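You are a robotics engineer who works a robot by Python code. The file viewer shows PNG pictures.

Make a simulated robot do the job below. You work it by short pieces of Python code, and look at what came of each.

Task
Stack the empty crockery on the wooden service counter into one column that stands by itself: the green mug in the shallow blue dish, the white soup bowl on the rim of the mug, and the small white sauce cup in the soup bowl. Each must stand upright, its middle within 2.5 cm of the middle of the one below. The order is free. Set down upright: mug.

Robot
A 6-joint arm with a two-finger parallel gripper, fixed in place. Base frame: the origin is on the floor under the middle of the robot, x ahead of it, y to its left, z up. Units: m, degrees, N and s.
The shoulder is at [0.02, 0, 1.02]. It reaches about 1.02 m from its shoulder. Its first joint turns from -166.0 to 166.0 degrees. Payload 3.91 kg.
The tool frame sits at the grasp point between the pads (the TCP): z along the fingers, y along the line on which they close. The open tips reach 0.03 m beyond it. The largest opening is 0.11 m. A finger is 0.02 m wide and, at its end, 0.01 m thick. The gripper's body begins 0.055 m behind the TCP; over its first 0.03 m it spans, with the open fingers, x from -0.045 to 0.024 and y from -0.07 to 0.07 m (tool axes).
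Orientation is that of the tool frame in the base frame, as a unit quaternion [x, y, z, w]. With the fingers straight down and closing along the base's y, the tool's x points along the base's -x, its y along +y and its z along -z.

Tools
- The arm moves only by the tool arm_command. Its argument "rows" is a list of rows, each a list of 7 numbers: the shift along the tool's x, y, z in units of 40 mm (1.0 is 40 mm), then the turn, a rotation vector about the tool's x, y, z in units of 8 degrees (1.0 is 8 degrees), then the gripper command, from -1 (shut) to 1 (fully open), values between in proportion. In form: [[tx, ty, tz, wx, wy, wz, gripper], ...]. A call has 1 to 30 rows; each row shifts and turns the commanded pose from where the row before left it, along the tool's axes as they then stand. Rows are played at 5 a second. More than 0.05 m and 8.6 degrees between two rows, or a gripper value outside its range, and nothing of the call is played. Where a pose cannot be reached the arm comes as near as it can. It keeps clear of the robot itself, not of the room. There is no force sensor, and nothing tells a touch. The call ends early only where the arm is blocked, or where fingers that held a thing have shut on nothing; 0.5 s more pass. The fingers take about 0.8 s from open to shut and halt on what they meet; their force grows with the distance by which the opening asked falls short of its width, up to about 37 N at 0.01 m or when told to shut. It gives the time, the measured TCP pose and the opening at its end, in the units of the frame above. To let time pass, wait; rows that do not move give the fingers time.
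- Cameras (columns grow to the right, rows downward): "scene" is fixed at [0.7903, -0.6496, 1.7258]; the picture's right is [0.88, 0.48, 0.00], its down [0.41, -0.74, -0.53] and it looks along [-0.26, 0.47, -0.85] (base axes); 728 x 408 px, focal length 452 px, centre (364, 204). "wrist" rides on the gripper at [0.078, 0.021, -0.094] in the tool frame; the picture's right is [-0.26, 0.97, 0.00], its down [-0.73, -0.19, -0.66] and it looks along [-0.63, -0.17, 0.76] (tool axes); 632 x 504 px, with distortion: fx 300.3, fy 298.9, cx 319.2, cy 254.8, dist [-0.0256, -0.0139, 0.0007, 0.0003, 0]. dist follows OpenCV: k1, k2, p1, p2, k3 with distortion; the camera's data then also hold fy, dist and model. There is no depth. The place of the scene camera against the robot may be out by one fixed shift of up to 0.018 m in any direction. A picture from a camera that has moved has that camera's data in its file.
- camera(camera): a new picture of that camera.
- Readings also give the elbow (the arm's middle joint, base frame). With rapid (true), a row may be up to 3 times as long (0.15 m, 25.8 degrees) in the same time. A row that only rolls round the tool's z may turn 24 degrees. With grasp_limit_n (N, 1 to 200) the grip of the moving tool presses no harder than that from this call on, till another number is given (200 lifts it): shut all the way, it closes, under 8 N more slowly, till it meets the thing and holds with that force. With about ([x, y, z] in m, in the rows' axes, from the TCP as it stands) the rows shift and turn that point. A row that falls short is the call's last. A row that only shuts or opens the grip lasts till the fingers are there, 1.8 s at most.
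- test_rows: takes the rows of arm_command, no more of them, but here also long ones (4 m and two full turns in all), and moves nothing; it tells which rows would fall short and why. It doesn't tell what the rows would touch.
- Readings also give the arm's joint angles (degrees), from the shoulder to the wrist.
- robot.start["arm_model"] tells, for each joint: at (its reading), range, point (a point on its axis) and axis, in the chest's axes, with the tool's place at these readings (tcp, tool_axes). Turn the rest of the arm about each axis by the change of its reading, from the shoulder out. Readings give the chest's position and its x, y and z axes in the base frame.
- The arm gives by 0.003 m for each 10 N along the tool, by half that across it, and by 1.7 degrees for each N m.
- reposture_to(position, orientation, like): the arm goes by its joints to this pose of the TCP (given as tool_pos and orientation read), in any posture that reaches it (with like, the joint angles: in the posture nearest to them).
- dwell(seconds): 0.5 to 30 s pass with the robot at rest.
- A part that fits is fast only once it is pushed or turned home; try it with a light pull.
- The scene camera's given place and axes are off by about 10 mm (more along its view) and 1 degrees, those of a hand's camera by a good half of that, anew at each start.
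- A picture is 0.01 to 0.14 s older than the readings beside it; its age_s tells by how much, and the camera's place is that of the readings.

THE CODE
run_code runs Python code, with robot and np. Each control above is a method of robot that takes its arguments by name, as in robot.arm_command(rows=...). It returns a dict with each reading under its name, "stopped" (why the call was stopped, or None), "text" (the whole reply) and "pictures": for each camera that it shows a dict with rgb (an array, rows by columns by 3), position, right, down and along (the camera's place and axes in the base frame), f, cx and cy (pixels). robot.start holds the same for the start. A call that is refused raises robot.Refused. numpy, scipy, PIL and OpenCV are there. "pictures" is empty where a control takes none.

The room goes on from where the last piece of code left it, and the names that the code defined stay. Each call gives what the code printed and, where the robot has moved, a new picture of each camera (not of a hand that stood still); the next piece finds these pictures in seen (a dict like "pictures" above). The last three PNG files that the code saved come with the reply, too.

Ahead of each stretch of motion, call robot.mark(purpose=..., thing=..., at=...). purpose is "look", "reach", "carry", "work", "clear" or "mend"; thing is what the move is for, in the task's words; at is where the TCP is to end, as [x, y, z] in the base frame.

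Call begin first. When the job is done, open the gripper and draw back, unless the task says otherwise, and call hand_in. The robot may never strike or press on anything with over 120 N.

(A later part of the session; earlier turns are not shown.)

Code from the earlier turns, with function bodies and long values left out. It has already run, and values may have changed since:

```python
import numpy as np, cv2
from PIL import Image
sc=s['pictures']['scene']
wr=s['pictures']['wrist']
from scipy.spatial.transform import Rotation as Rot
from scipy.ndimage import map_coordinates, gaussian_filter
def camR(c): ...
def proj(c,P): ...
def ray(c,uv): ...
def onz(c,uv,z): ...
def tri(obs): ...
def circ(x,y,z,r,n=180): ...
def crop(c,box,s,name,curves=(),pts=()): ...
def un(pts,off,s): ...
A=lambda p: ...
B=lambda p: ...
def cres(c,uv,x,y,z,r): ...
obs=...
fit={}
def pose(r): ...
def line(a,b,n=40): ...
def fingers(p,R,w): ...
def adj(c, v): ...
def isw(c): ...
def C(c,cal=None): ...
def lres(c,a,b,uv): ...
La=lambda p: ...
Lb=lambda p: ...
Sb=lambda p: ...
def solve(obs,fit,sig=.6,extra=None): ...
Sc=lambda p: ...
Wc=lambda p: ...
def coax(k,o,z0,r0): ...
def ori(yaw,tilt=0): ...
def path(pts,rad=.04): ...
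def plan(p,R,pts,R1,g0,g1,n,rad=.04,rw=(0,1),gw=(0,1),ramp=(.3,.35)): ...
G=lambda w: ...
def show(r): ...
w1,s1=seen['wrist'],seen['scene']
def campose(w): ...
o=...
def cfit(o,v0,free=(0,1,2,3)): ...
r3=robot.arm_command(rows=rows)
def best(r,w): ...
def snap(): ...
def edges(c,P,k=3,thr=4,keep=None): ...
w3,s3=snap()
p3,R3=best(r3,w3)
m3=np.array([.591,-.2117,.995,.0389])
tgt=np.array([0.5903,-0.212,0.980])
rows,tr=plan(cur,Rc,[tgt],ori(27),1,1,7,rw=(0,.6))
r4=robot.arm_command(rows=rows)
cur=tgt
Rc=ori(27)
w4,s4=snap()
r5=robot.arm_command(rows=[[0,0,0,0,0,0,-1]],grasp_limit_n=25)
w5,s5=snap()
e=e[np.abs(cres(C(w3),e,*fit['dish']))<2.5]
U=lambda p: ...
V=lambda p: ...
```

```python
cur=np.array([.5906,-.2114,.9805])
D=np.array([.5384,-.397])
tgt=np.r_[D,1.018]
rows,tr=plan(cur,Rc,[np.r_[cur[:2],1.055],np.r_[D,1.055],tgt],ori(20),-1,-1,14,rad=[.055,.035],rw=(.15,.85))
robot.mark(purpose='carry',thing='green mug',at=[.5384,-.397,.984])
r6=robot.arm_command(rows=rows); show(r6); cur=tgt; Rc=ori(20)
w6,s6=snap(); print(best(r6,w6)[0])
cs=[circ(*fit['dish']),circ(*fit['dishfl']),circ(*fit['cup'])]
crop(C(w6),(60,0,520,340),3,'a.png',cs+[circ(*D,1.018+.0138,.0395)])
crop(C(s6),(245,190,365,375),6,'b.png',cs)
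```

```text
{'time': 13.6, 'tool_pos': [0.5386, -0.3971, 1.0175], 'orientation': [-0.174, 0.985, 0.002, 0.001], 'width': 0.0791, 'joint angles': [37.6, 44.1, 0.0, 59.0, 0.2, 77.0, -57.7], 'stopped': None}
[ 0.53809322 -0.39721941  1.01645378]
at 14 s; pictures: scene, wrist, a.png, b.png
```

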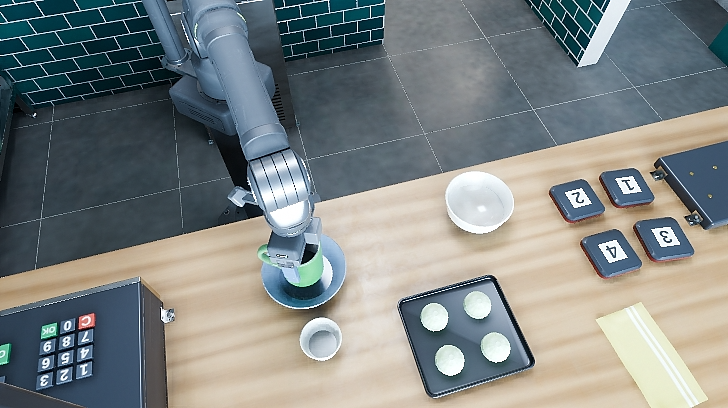

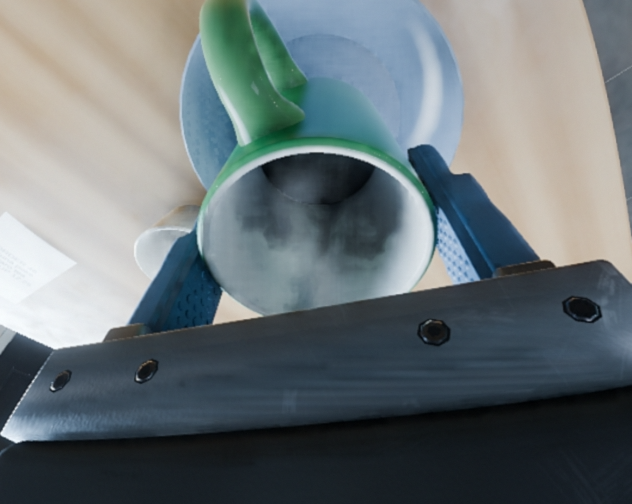

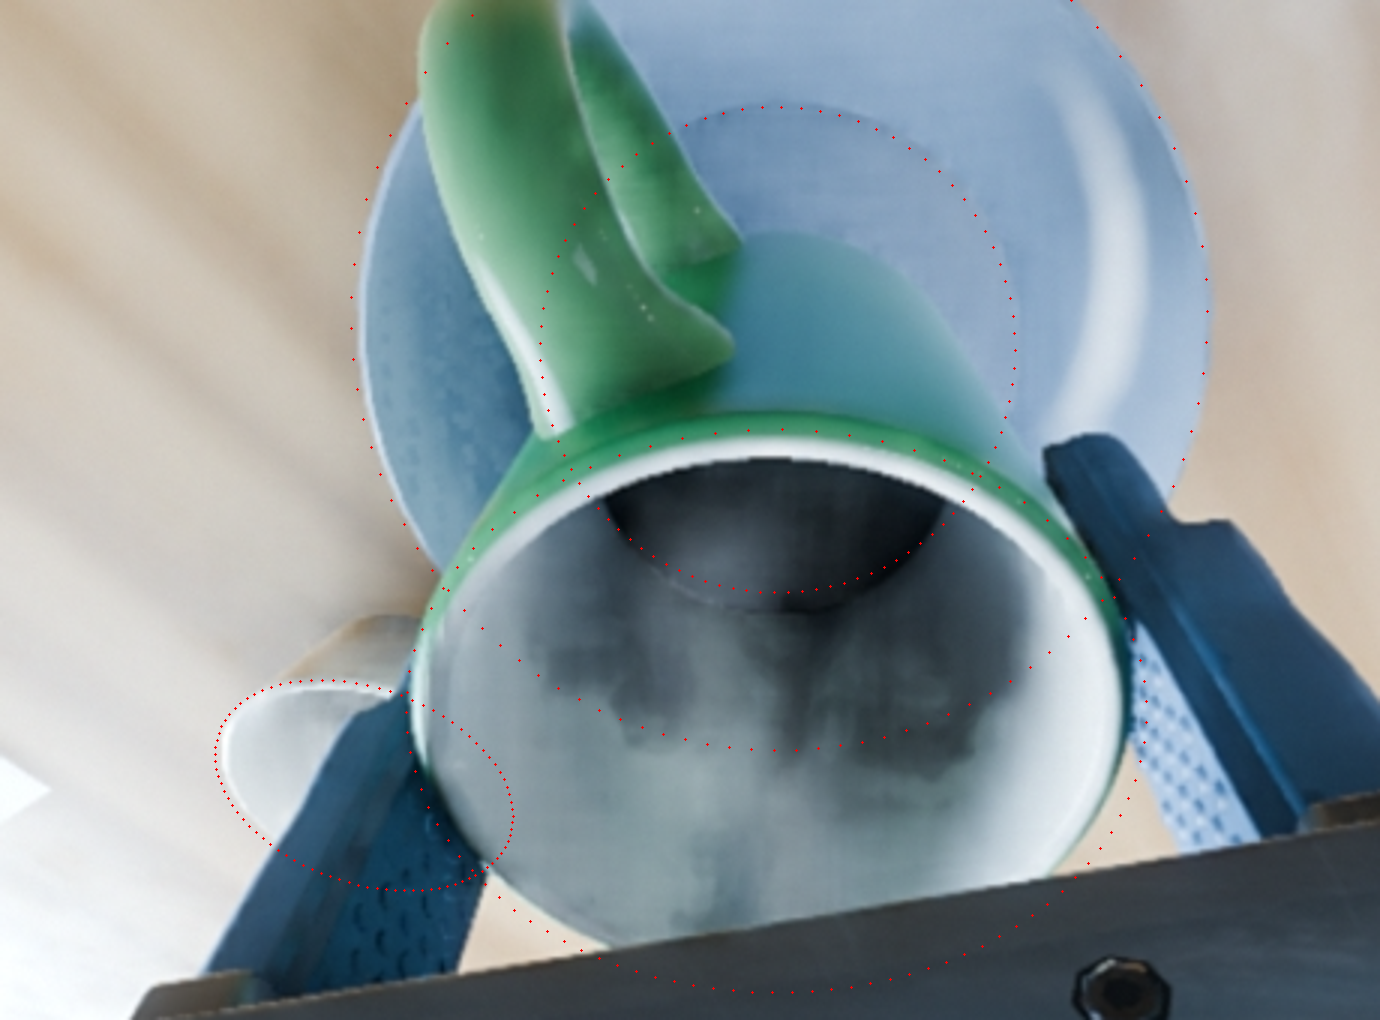

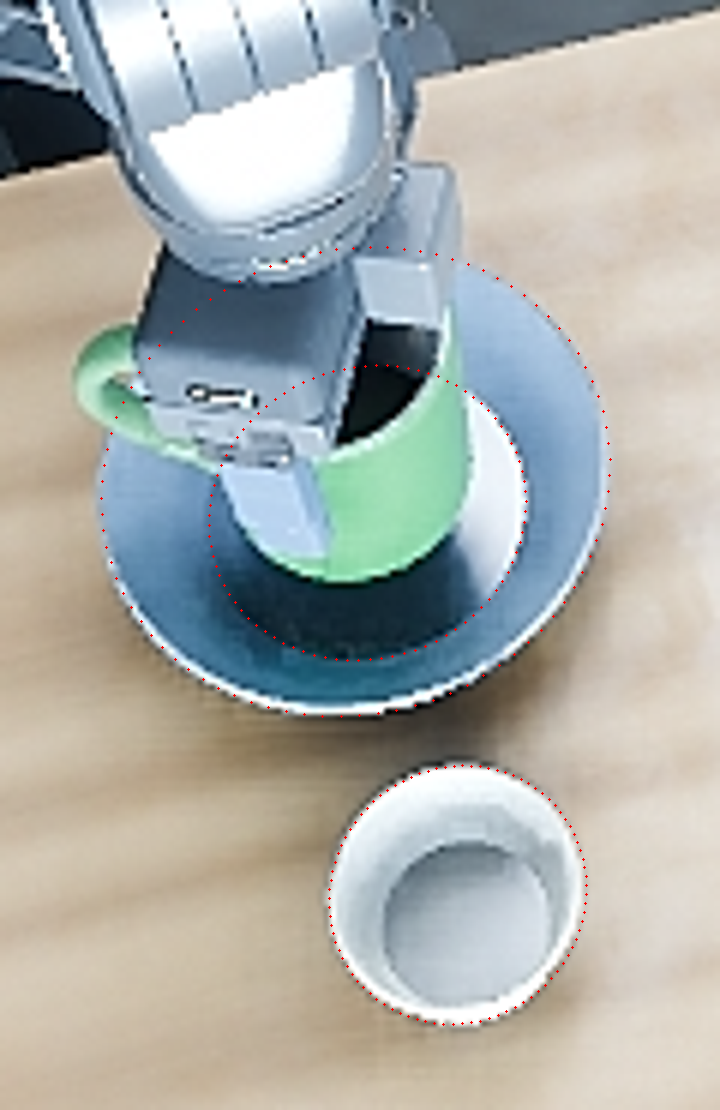

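```python
U=lambda p:un(p,(60,0),3); V=lambda p:un(p,(245,190),6)
obs['dish'].append((w6,U([(410,108),(376,190),(358,320),(372,430),(420,540),(1080,2),(1165,115),(1212,290),(1200,410),(1178,490)])))
obs['dishfl'].append((w6,U([(700,117),(780,101),(870,122),(950,180),(1005,270),(1021,350),(1010,420)])))
obs['cup'].append((w6,U([(330,684),(270,692),(232,718),(221,755),(235,795),(275,840),(385,690)])))
r=solve(obs,fit)
print(tri([(C(wr),La((130,732))),(C(w6),U((52,790)))]))
coax('mug',[(sc,Sc([(390,737),(300,705),(480,705),(262,660),(520,650)])),(wr,Wc([(490,68),(400,92),(350,140),(600,105),(660,175)])),(w1,un([(540,264),(640,290),(700,340)],(210,5),5))],.905,.036)
coax('bowl',[(sc,Sc([(1120,591),(1000,563),(900,485),(862,410),(1220,568)])),(wr,Wc([(1270,418),(1130,447),(1030,520),(985,590),(1400,445),(1480,510)]))],.93,.062)
coax('bowl',[(sc,Sc([(1172,217),(1250,275),(1295,345),(1310,385),(985,210),(1305,440)])),(wr,Wc([(1400,730),(1460,660),(1485,615),(1050,750),(1005,705)]))],.93,.058)
coax('cup',[(s6,V([(470,843),(410,868),(384,925),(400,975),(520,862),(550,920)]))],.91,.025)
```

```text
cost 103.8 219 s [17.6  6.4  1.4] [-0.25 -0.31 -0.43] w [ 1.2  7.6 13. ] [-0.35 -0.37  0.06] [0.0096 0.0299]
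mug [ 0.6366 -0.2406  0.9949  0.039 ] sd mm [0.3 0.2 1.  0.2] rms [0.33, 0.42, 0.52]
dish [ 0.5378 -0.3956  0.9326  0.0798] sd mm [0.2 0.2 0.8 0.1] rms [0.66, 0.87, 1.32, 0.57, 0.41]
dishfl [ 0.5383 -0.3964  0.903   0.0516] sd mm [0.4 0.3 1.1 0.3] rms [0.39, 1.02, 0.65]
bowl [ 0.7703 -0.1069  0.9597  0.0679] sd mm [0.7 0.6 1.2 0.4] rms [0.51, 0.5, 0.42]
cup [ 0.6374 -0.4932  0.9376  0.0364] sd mm [0.7 0.5 1.  0.3] rms [0.57, 0.5, 0.6]
mug2 [ 0.5906 -0.2115  0.9942  0.0395] sd mm [0.4 0.2 0.9 0.2] rms [0.87, 0.73, 1.34]
(array([ 0.68199848, -0.61792634,  0.89930635]), [array([ 0.1, -0.2]), array([-0.2,  0.2])])
mug [0.9005 0.0363] [-0.9 -0.1 -0.6  0.4 -0.3 -0.   0.4  0.7  0.4  0.5 -0.5 -0.3  0.5]
bowl [0.9242 0.0596] [-0.6 -0.2  0.   0.2 -0.5 -0.1 -0.1  0.7  0.5  0.1 -0.2]
bowl [0.9273 0.0566] [-0.3  0.2  0.4 -0.1  0.3  0.2 -0.2  0.8 -0.1 -0.6 -0.7]
cup [0.9016 0.0245] [ 0.1 -0.2 -0.3  0.   0.4  0. ]
at 14 s; pictures: none, as the robot has not moved
```

```python
D=np.array([.538,-.3958]); tgt=np.r_[D,.9843]
rows,tr=plan(cur,Rc,[tgt],Rc,-1,-1,6,ramp=(.2,.7))
r7=robot.arm_command(rows=rows); show(r7); cur=tgt
w7,s7=snap(); print(best(r7,w7)[0])
crop(C(s7),(245,190,365,375),6,'b.png',[circ(*D,.9045,.0363)])
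d=np.abs(w7['rgb'].astype(int)-w6['rgb']).max(2); Image.fromarray(np.clip(d*3,0,255).astype('uint8')).save('c.png')
```

```text
{'time': 14.9, 'tool_pos': [0.5374, -0.3959, 0.9848], 'orientation': [-0.174, 0.985, 0.002, 0.001], 'width': 0.0791, 'joint angles': [37.5, 45.6, 0.0, 61.4, 0.2, 73.1, -57.6], 'stopped': None}
[ 0.53731152 -0.39595698  0.98453579]
at 15 s; pictures: scene, wrist, b.png, c.png
```

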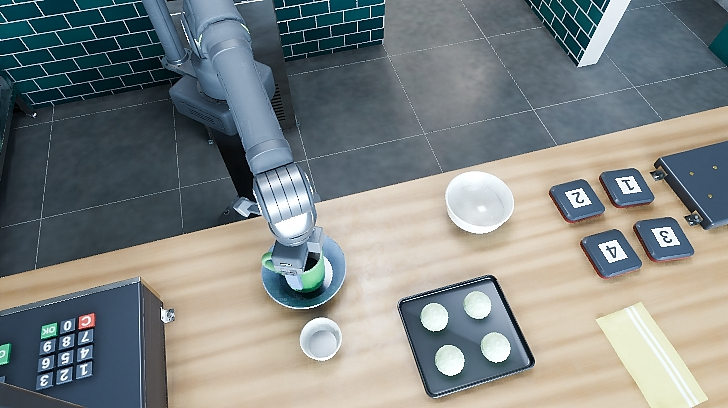

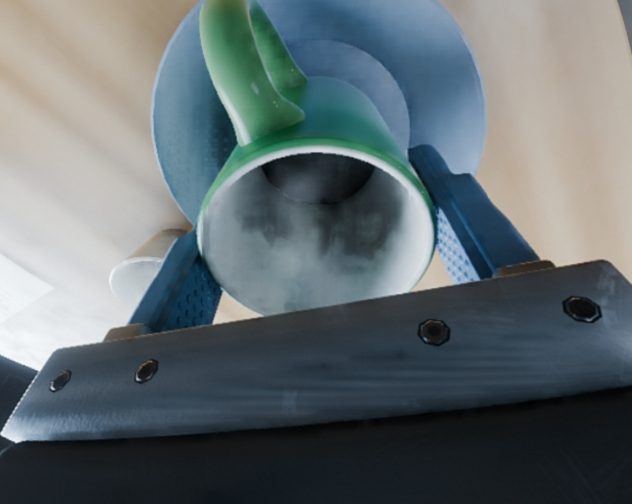

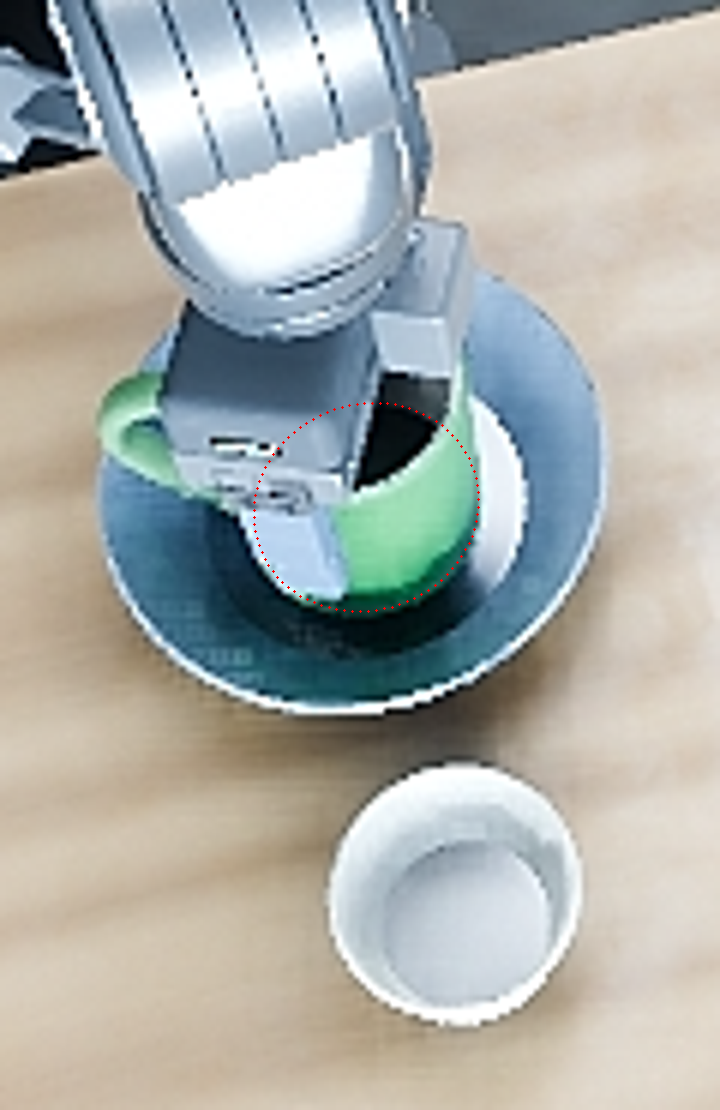

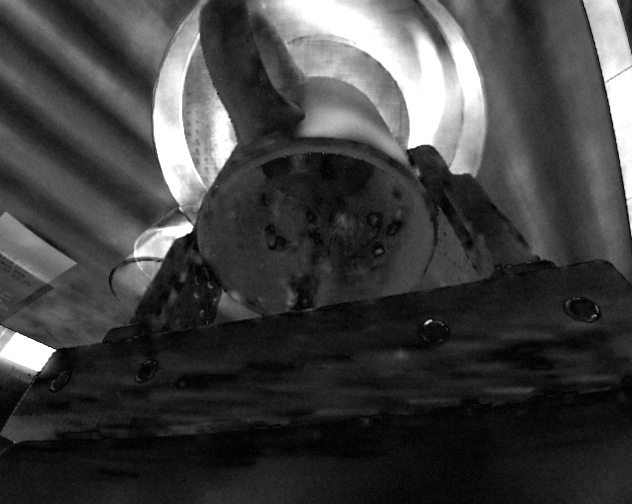

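```python
robot.mark(purpose='clear',thing='green mug',at=[.538,-.3958,1.045])
rows=[[0,0,0,0,0,0,G(.1)]]
up=np.r_[D,1.044]
a,tr=plan(cur,Rc,[up],Rc,G(.1),G(.1),4,ramp=(.4,.1))
r8=robot.arm_command(rows=rows+a); show(r8); cur=up
w8,s8=snap()
if not r8['stopped']:
    robot.mark(purpose='reach',thing='small white sauce cup',at=[.6374,-.4932,.9545])
    tgt=np.array([.6374,-.4932,.992])
    rows,tr=plan(cur,Rc,[[.625,-.481,1.05],tgt],ori(5),G(.1),G(.1),9,rad=.045,rw=(0,.8))
    r9=robot.arm_command(rows=rows); show(r9); cur=tgt; Rc=ori(5)
    w9,s9=snap(); print(best(r9,w9)[0])
    crop(C(w9),(200,40,440,270),5,'a.png',[circ(*fit['cup'])])
    crop(C(w8),(160,0,480,260),4,'b.png',[circ(.5374,-.3959,.9985,.0395),circ(*fit['dish'])])
```

```text
{'time': 16.8, 'tool_pos': [0.5386, -0.3972, 1.0427], 'orientation': [-0.174, 0.985, 0.003, 0.001], 'width': 0.1, 'joint angles': [37.5, 43.0, 0.0, 57.0, 0.2, 80.1, -57.6], 'stopped': None}
{'time': 18.9, 'tool_pos': [0.6372, -0.494, 0.9902], 'orientation': [-0.046, 0.999, 0.003, -0.002], 'width': 0.1, 'joint angles': [38.7, 72.3, 0.0, 10.5, 0.1, 97.5, -43.9], 'stopped': None}
[ 0.6374964  -0.49365949  0.98991628]
at 19 s; pictures: scene, wrist, a.png, b.png
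```

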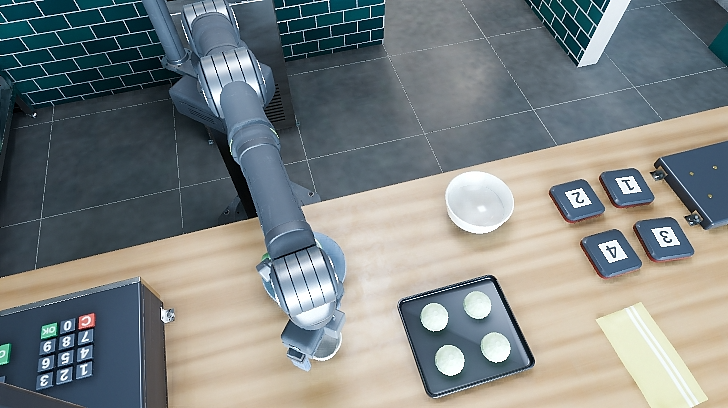

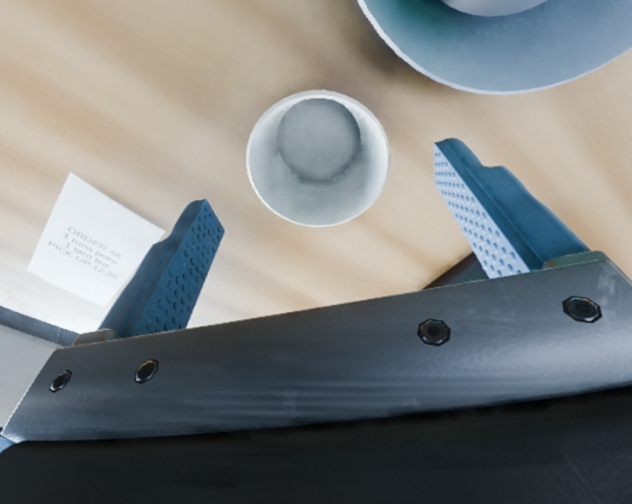

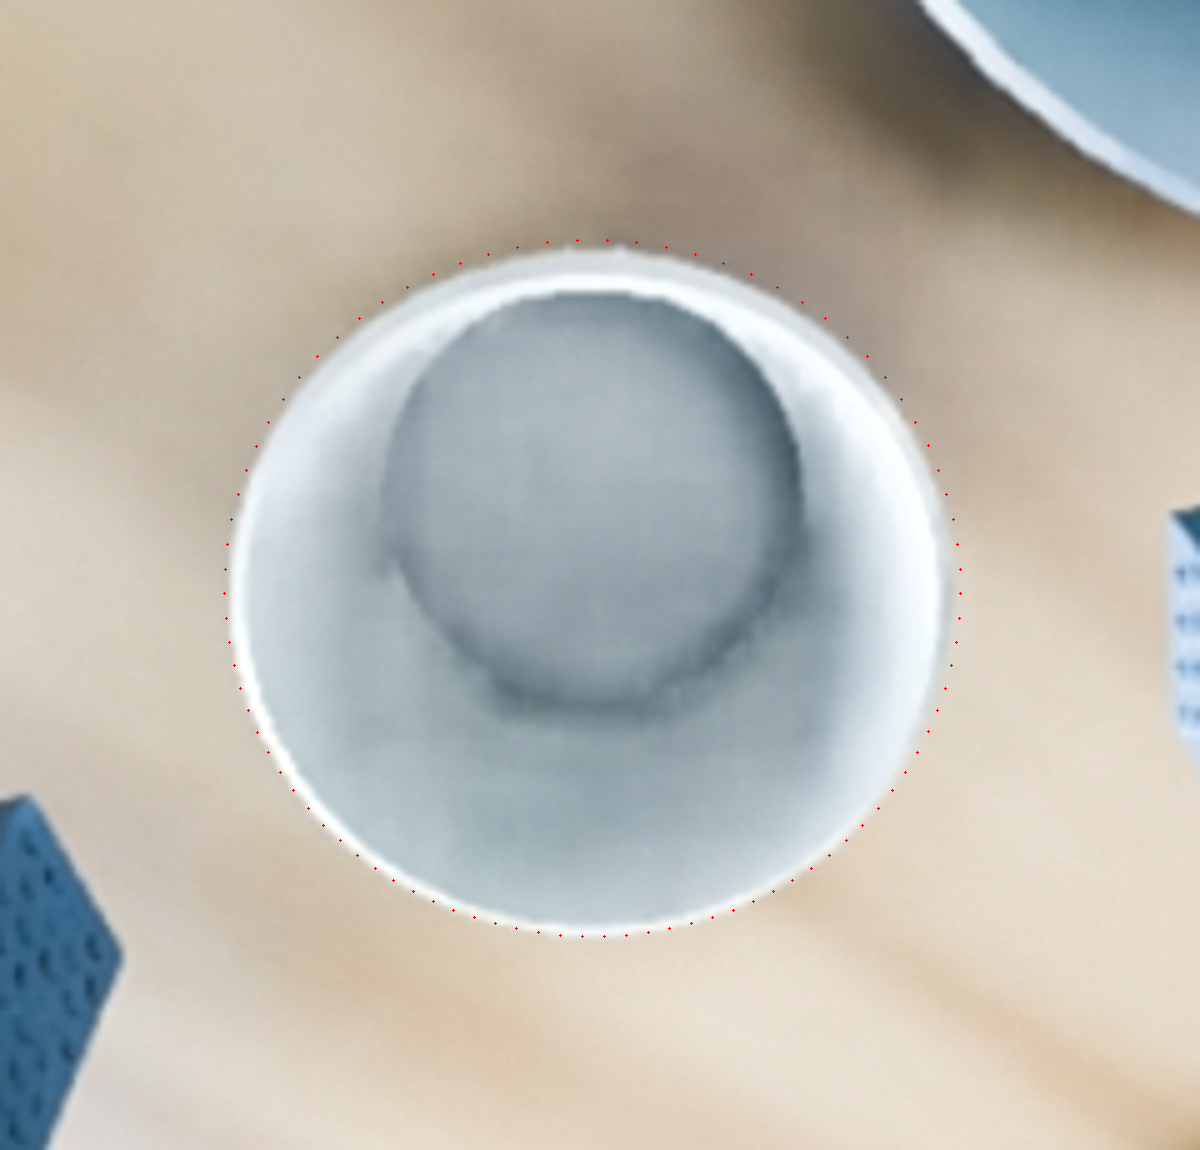

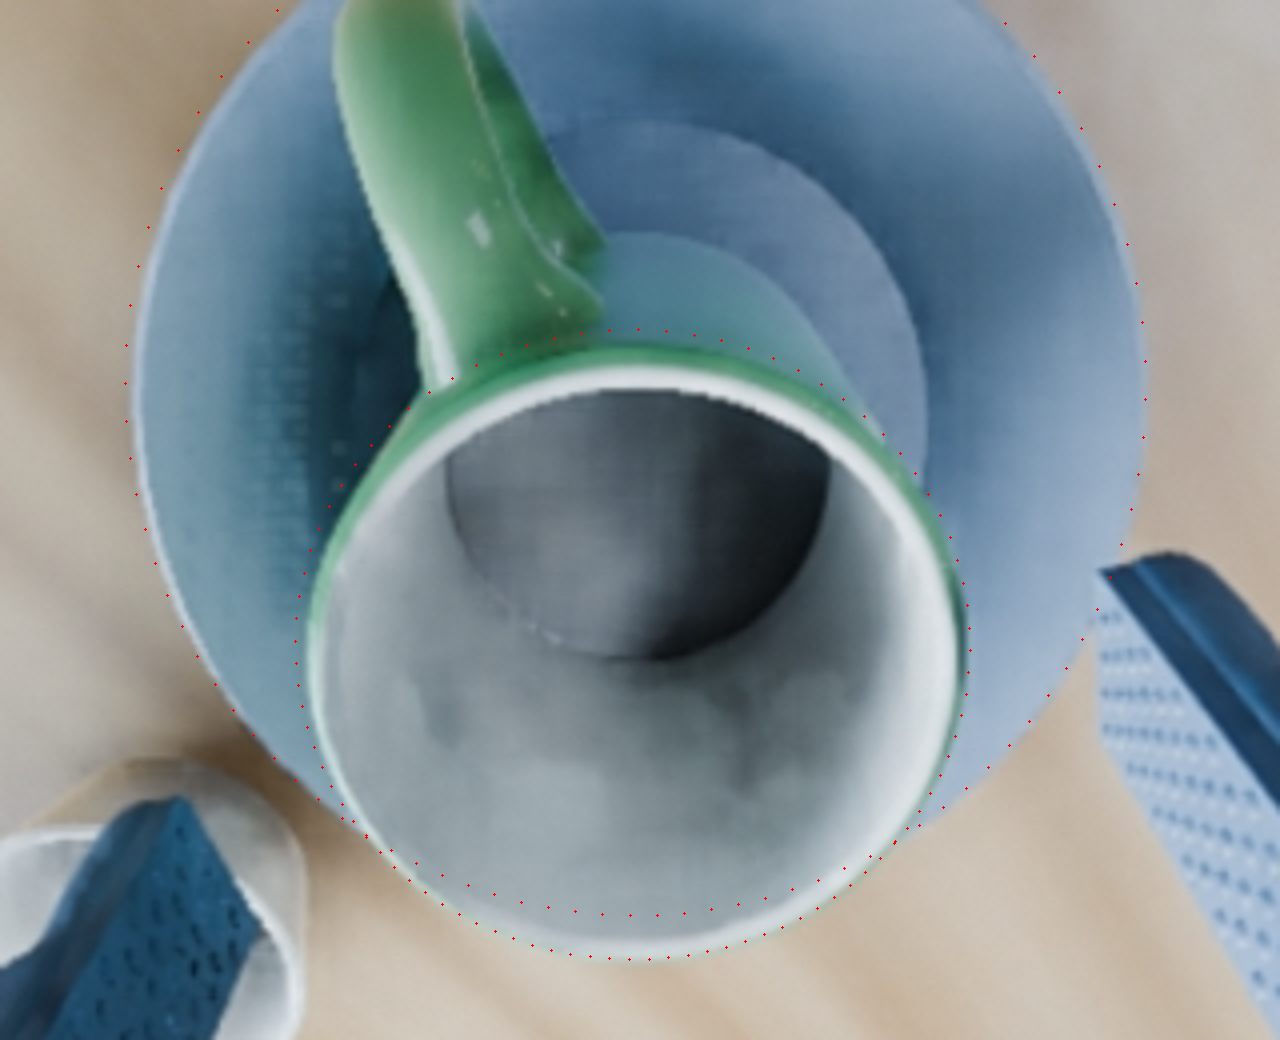

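```python
U=lambda p:un(p,(200,40),5)
obs['cup'].append((w9,U([(595,248),(750,284),(870,375),(935,490),(954,600),(925,730),(830,850),(700,920),(595,937),(450,910),(320,820),(245,700),(229,590),(262,450),(340,345),(450,275)])))
r=solve(obs,fit)
cur,Rc=best(r9,w9)
tgt=np.r_[fit['cup'][:2],fit['cup'][2]+.017]
rows,tr=plan(cur,Rc,[tgt],ori(5),G(.1),G(.1),5)
r10=robot.arm_command(rows=rows); show(r10); cur=tgt; Rc=ori(5)
w10,s10=snap(); print(tgt,best(r10,w10)[0])
crop(C(w10),(180,70,480,310),4,'a.png',[circ(*fit['cup'])])
```

```text
cost 106.4 235 s [18.7  8.2  0.8] [-0.14 -0.37 -0.46] w [ 1.1  7.6 13. ] [-0.34 -0.33  0.02] [0.0096 0.0299]
mug [ 0.6367 -0.2406  0.9947  0.039 ] sd mm [0.3 0.2 0.9 0.2] rms [0.33, 0.43, 0.52]
dish [ 0.5379 -0.3957  0.9326  0.0798] sd mm [0.2 0.2 0.8 0.1] rms [0.7, 0.88, 1.31, 0.55, 0.45]
dishfl [ 0.5384 -0.3964  0.9028  0.0517] sd mm [0.4 0.3 1.1 0.3] rms [0.38, 1.06, 0.65]
bowl [ 0.7704 -0.1067  0.9595  0.0679] sd mm [0.7 0.6 1.2 0.4] rms [0.51, 0.52, 0.42]
cup [ 0.638  -0.4936  0.9369  0.0363] sd mm [0.3 0.2 0.9 0.2] rms [0.67, 0.59, 0.51, 0.28]
mug2 [ 0.5906 -0.2115  0.9942  0.0395] sd mm [0.4 0.2 0.9 0.2] rms [0.84, 0.74, 1.34]
{'time': 20.4, 'tool_pos': [0.6385, -0.4936, 0.9549], 'orientation': [-0.041, 0.999, -0.002, 0.001], 'width': 0.1, 'joint angles': [38.6, 71.7, 0.0, 16.8, -0.1, 91.3, -43.2], 'stopped': None}
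[ 0.63800452 -0.4935564   0.95394459] [ 0.63797374 -0.49320753  0.9544908 ]
at 20 s; pictures: scene, wrist, a.png
```

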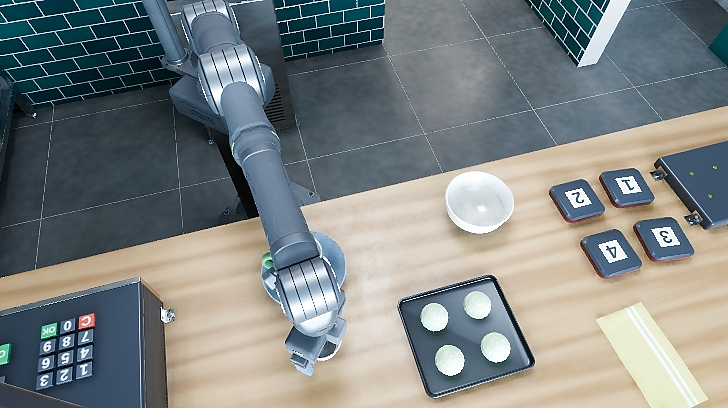

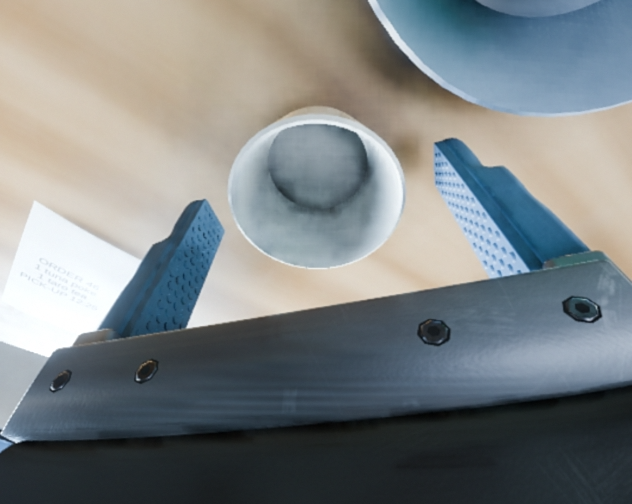

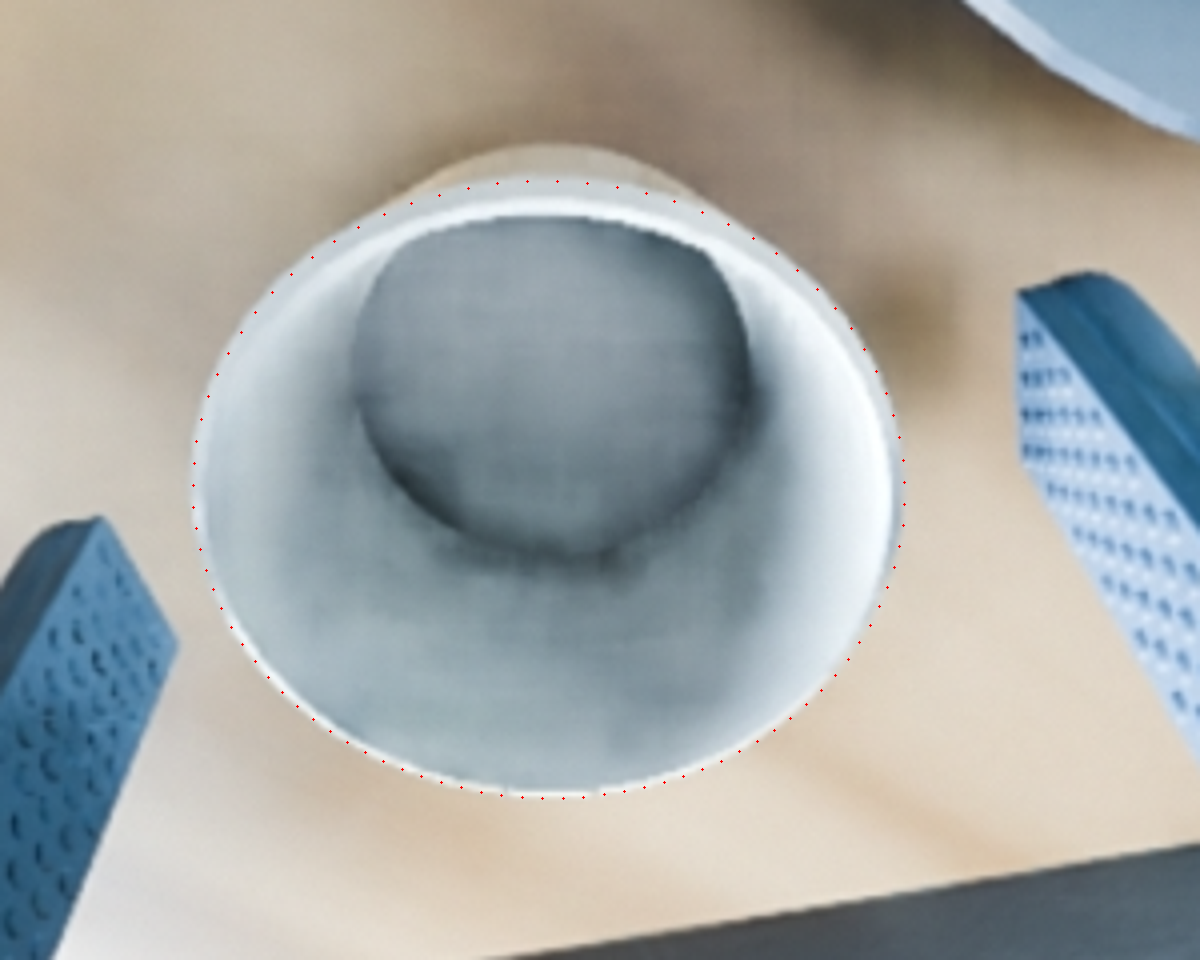

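```python
cur=np.array([.638,-.4934,.9543]); Bc=fit['bowl'][:2].copy()
tgt=np.r_[Bc,1.022]
rows,tr=plan(cur,Rc,[[.634,-.480,1.025],[.69,-.29,1.045],np.r_[Bc,1.05],tgt],ori(25),-1,-1,18,rad=[.045,.1,.027],rw=(.2,.9))
t=robot.test_rows(rows=rows)['text']; print(t,np.linalg.norm(np.array(rows)[:,:3],axis=1).max()*.04)
r11=robot.arm_command(rows=[[0,0,0,0,0,0,-1]],grasp_limit_n=15); show(r11)
w11,s11=snap()
if .066<r11['width']<.076 and t.startswith('every'):
    robot.mark(purpose='carry',thing='small white sauce cup',at=[float(Bc[0]),float(Bc[1]),.965])
    r12=robot.arm_command(rows=rows); show(r12); cur=tgt; Rc=ori(25)
    w12,s12=snap(); print(tgt,best(r12,w12)[0])
    crop(C(w12),(160,10,480,300),4,'a.png',[circ(*fit['bowl'])])
    crop(C(s12),(245,210,365,330),8,'b.png',[circ(*fit['dish']),circ(.538,-.3959,.9985,.0395)])
```

```text
every row is in reach 0.03914869079136681
{'time': 22.4, 'tool_pos': [0.6385, -0.4936, 0.9548], 'orientation': [-0.041, 0.999, -0.002, 0.001], 'width': 0.0707, 'joint angles': [38.6, 71.7, 0.0, 16.9, -0.1, 91.3, -43.2], 'stopped': None}
{'time': 26.5, 'tool_pos': [0.7712, -0.1073, 1.0225], 'orientation': [-0.214, 0.977, 0.001, 0.002], 'width': 0.0707, 'joint angles': [8.1, 62.2, 0.0, 25.7, 0.1, 92.0, -32.8], 'stopped': None}
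[ 0.77037002 -0.10668965  1.022     ] [ 0.77139752 -0.1071803   1.02190616]
at 26 s; pictures: scene, wrist, a.png, b.png
```

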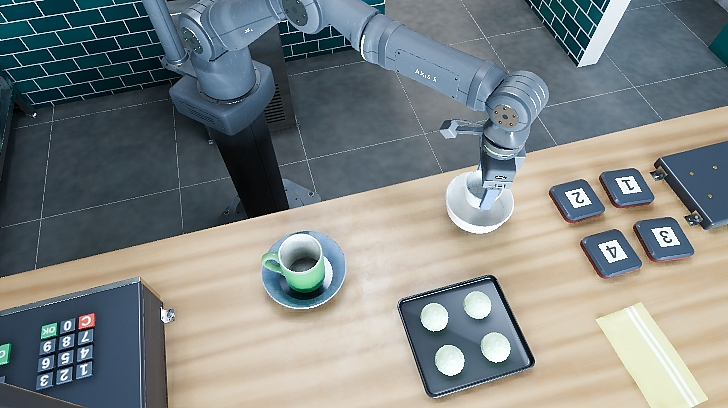

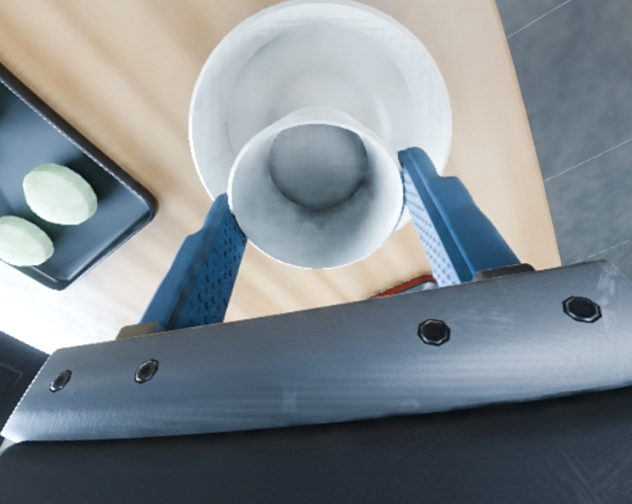

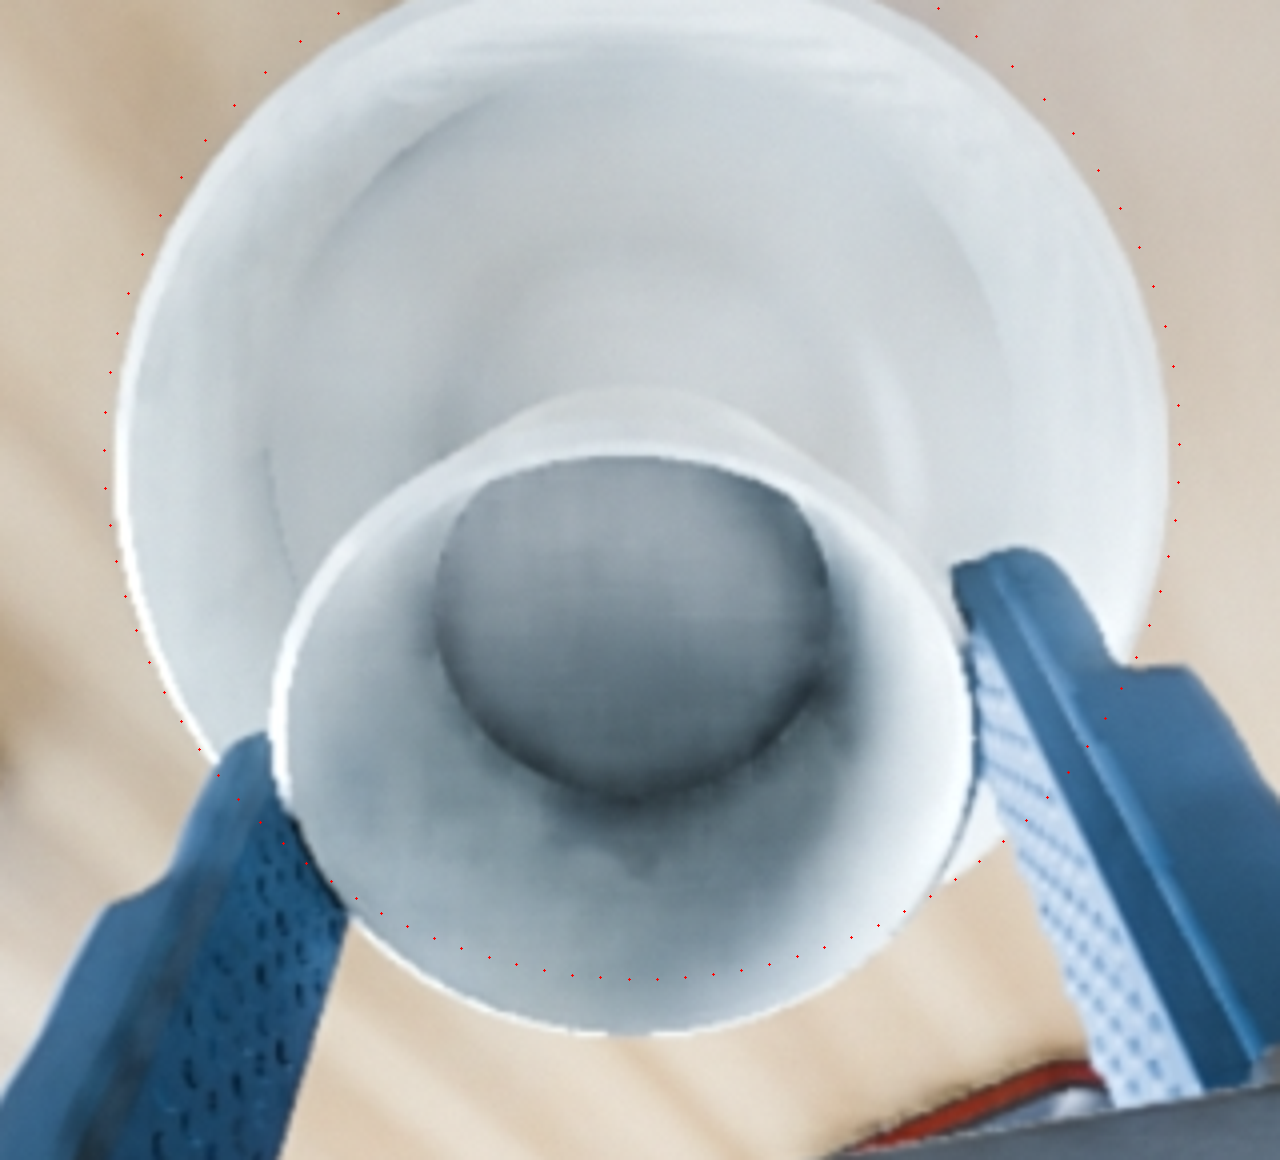

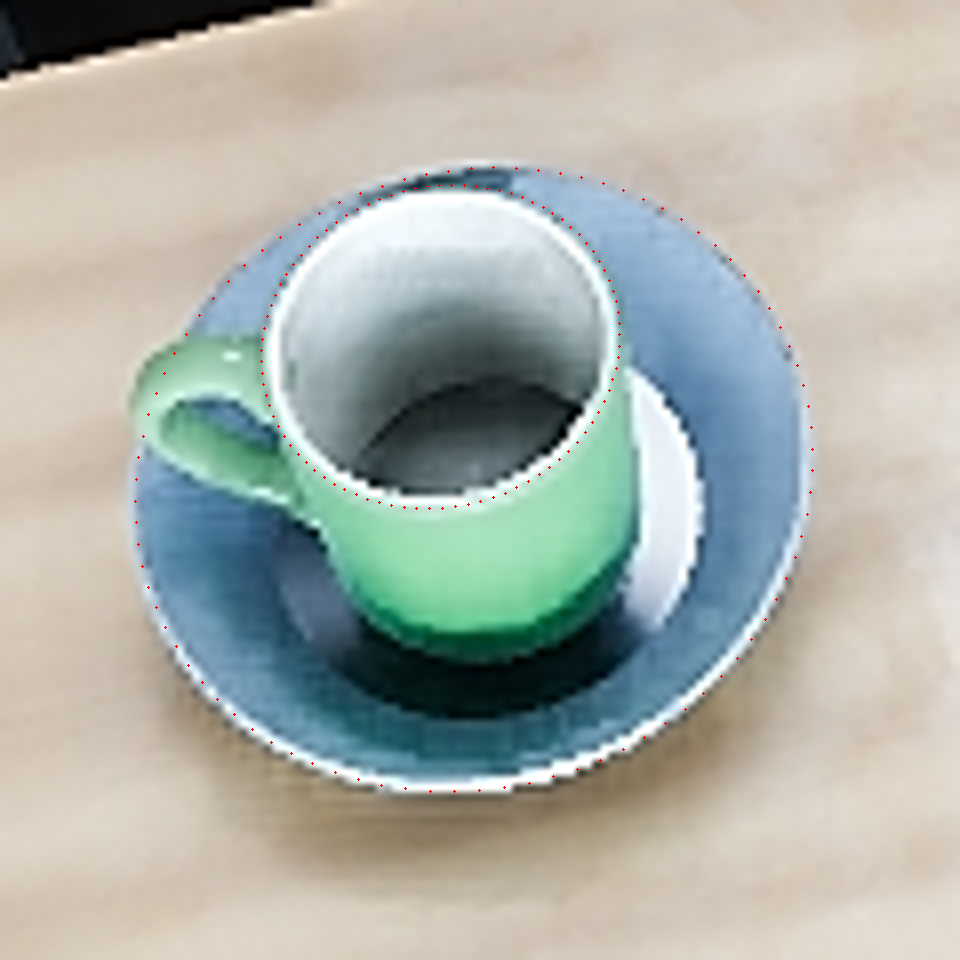

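```python
U=lambda p:un(p,(160,10),4)
obs['bowl'].append((w12,U([(400,2),(280,78),(190,190),(132,325),(114,460),(128,600),(175,715),(210,760),(885,2),(1000,75),(1100,195),(1155,330),(1169,450),(1158,570),(1130,655),(990,850),(950,882)])))
r=solve(obs,fit)
coax('bowl',[(sc,Sc([(1120,591),(1000,563),(900,485),(862,410),(1220,568)])),(wr,Wc([(1270,418),(1130,447),(1030,520),(985,590),(1400,445),(1480,510)]))],.93,.062)
coax('bowl',[(sc,Sc([(1172,217),(1250,275),(1295,345),(1310,385),(985,210),(1305,440)])),(wr,Wc([(1400,730),(1460,660),(1485,615),(1050,750),(1005,705)])),(w12,U([(400,155),(470,105),(330,235),(268,460),(285,560),(950,225),(1000,340)]))],.93,.058)
def enh(c,box,s,name,lo,hi,sg=1):
    x0,y0,x1,y1=box; g=gaussian_filter(c['rgb'].astype(float).mean(2),sg)[y0:y1,x0:x1]
    Image.fromarray(np.clip((g-lo)/(hi-lo)*255,0,255).astype('uint8')).resize(((x1-x0)*s,(y1-y0)*s),Image.BICUBIC).save(name)
enh(w12,(180,0,460,200),5,'a.png',185,225)
enh(sc,(438,165,522,240),14,'b.png',190,245,.5)
enh(wr,(340,235,442,305),12,'c.png',195,245,.7)
```

```text
cost 114.2 252 s [15.9  6.1  0.4] [-0.29 -0.17 -0.41] w [ 1.1  7.6 13. ] [-0.36 -0.33  0.06] [0.0096 0.0299]
mug [ 0.6368 -0.2406  0.9946  0.0391] sd mm [0.3 0.2 0.9 0.2] rms [0.34, 0.42, 0.52]
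dish [ 0.5379 -0.3956  0.9326  0.0798] sd mm [0.2 0.2 0.8 0.1] rms [0.69, 0.88, 1.3, 0.56, 0.42]
dishfl [ 0.5385 -0.3964  0.9026  0.0517] sd mm [0.3 0.3 1.1 0.3] rms [0.37, 1.06, 0.65]
bowl [ 0.7718 -0.1064  0.9581  0.0678] sd mm [0.3 0.2 0.8 0.2] rms [0.51, 0.53, 0.89, 0.56]
cup [ 0.638  -0.4936  0.9369  0.0363] sd mm [0.3 0.2 0.9 0.2] rms [0.72, 0.59, 0.51, 0.3]
mug2 [ 0.5906 -0.2115  0.9941  0.0396] sd mm [0.4 0.2 0.9 0.2] rms [0.8, 0.73, 1.32]
bowl [0.9228 0.0597] [-0.4 -0.1 -0.   0.  -0.2 -0.1 -0.1  0.6  0.2  0.1 -0.1]
bowl [0.9276 0.0558] [-0.3  0.2  0.4 -0.1  0.   0.1  0.1  0.9 -0.2 -0.7 -1.1  0.3 -0.4  0.3
  0.  -0.3 -0.3  0.6]
at 26 s; pictures: a.png, b.png, c.png
```

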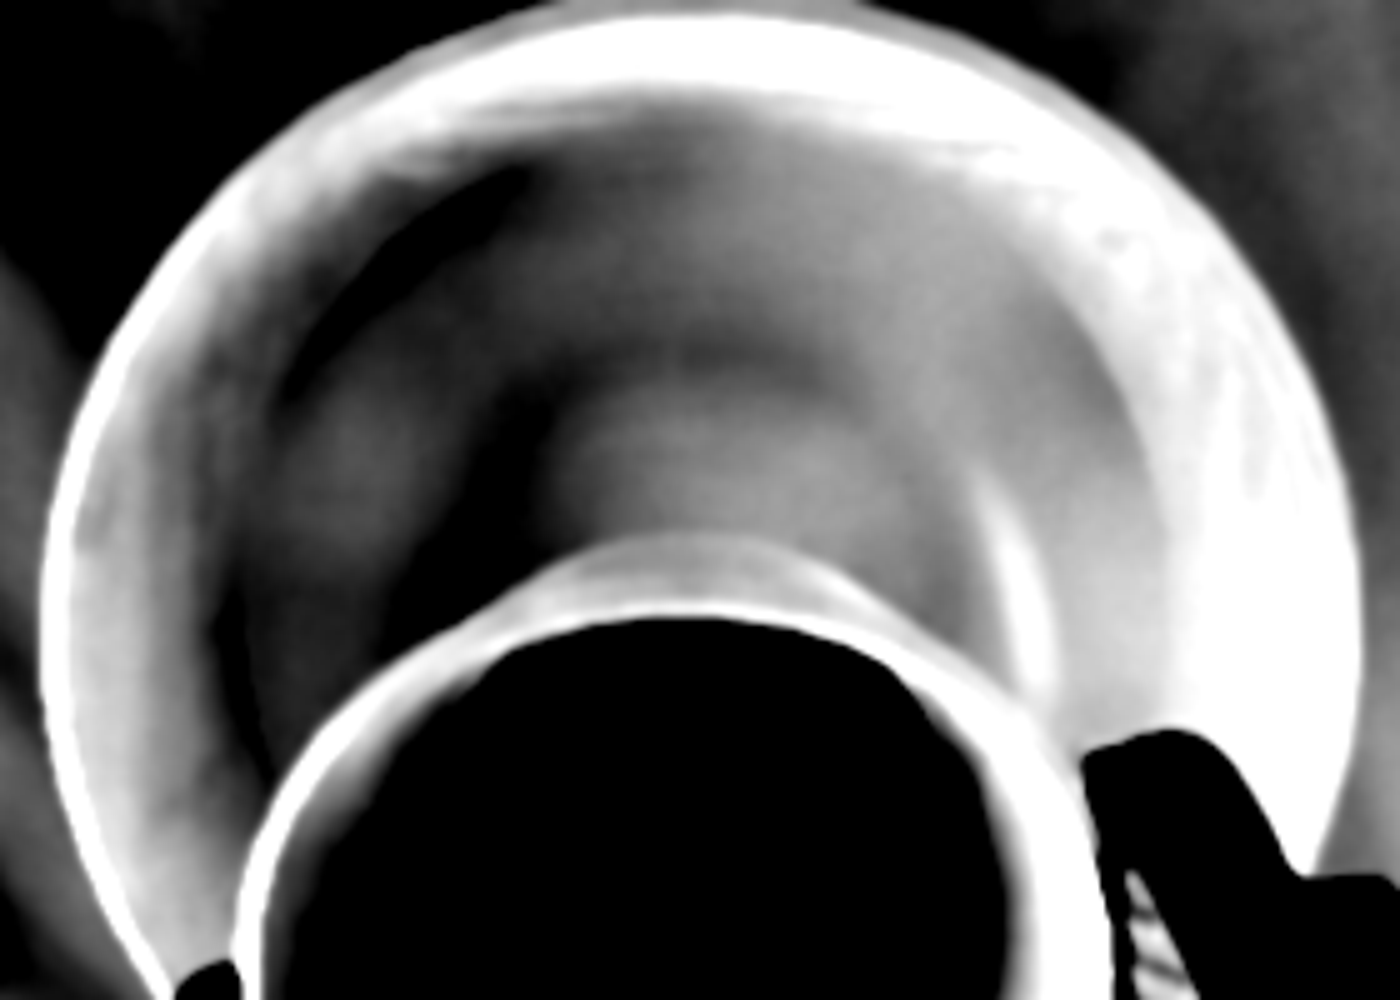

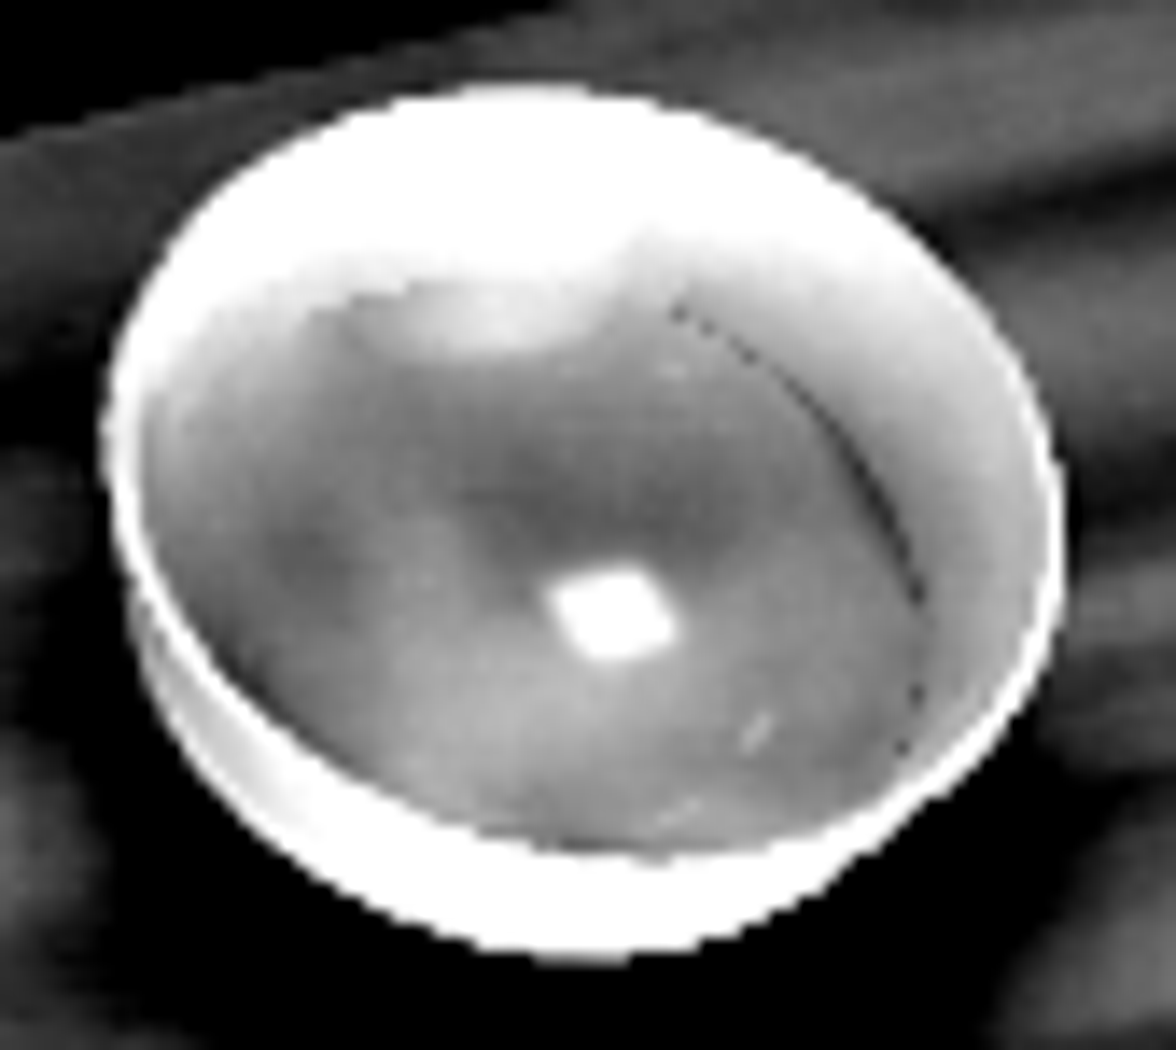

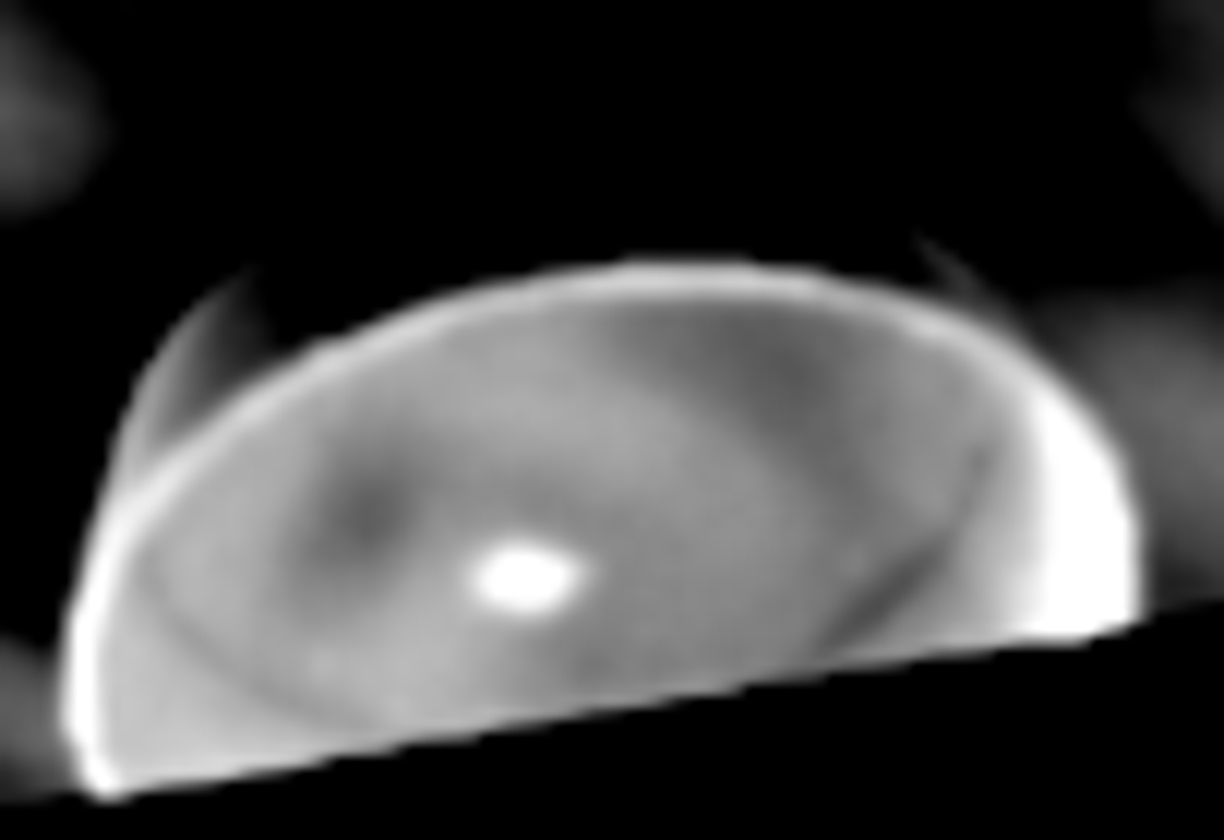

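```python
cur=best(r12,w12)[0]*.5+cur*.5; Bc=fit['bowl'][:2].copy()
tgt=np.r_[Bc,.966]
rows,tr=plan(cur,Rc,[tgt],Rc,-1,-1,8,ramp=(.2,.7))
r13=robot.arm_command(rows=rows); show(r13); cur=tgt
w13,s13=snap(); print(tgt,best(r13,w13)[0],campose(w13)[0])
crop(C(w13),(130,0,520,320),3,'a.png',[circ(*fit['bowl'])])
d=np.abs(w13['rgb'].astype(int)-w12['rgb']).max(2); Image.fromarray(np.clip(d*3,0,255).astype('uint8')).resize((1264,1008)).save('c.png')
```

```text
{'time': 28.2, 'tool_pos': [0.7725, -0.1062, 0.9672], 'orientation': [-0.214, 0.977, 0.001, 0.001], 'width': 0.0707, 'joint angles': [8.1, 63.5, 0.0, 31.2, 0.1, 85.2, -32.8], 'stopped': None}
[ 0.77178266 -0.10640132  0.966     ] [ 0.77162179 -0.10570113  0.96648168] [ 0.77074358 -0.10520226  0.96576336]
at 28 s; pictures: scene, wrist, a.png, c.png
```

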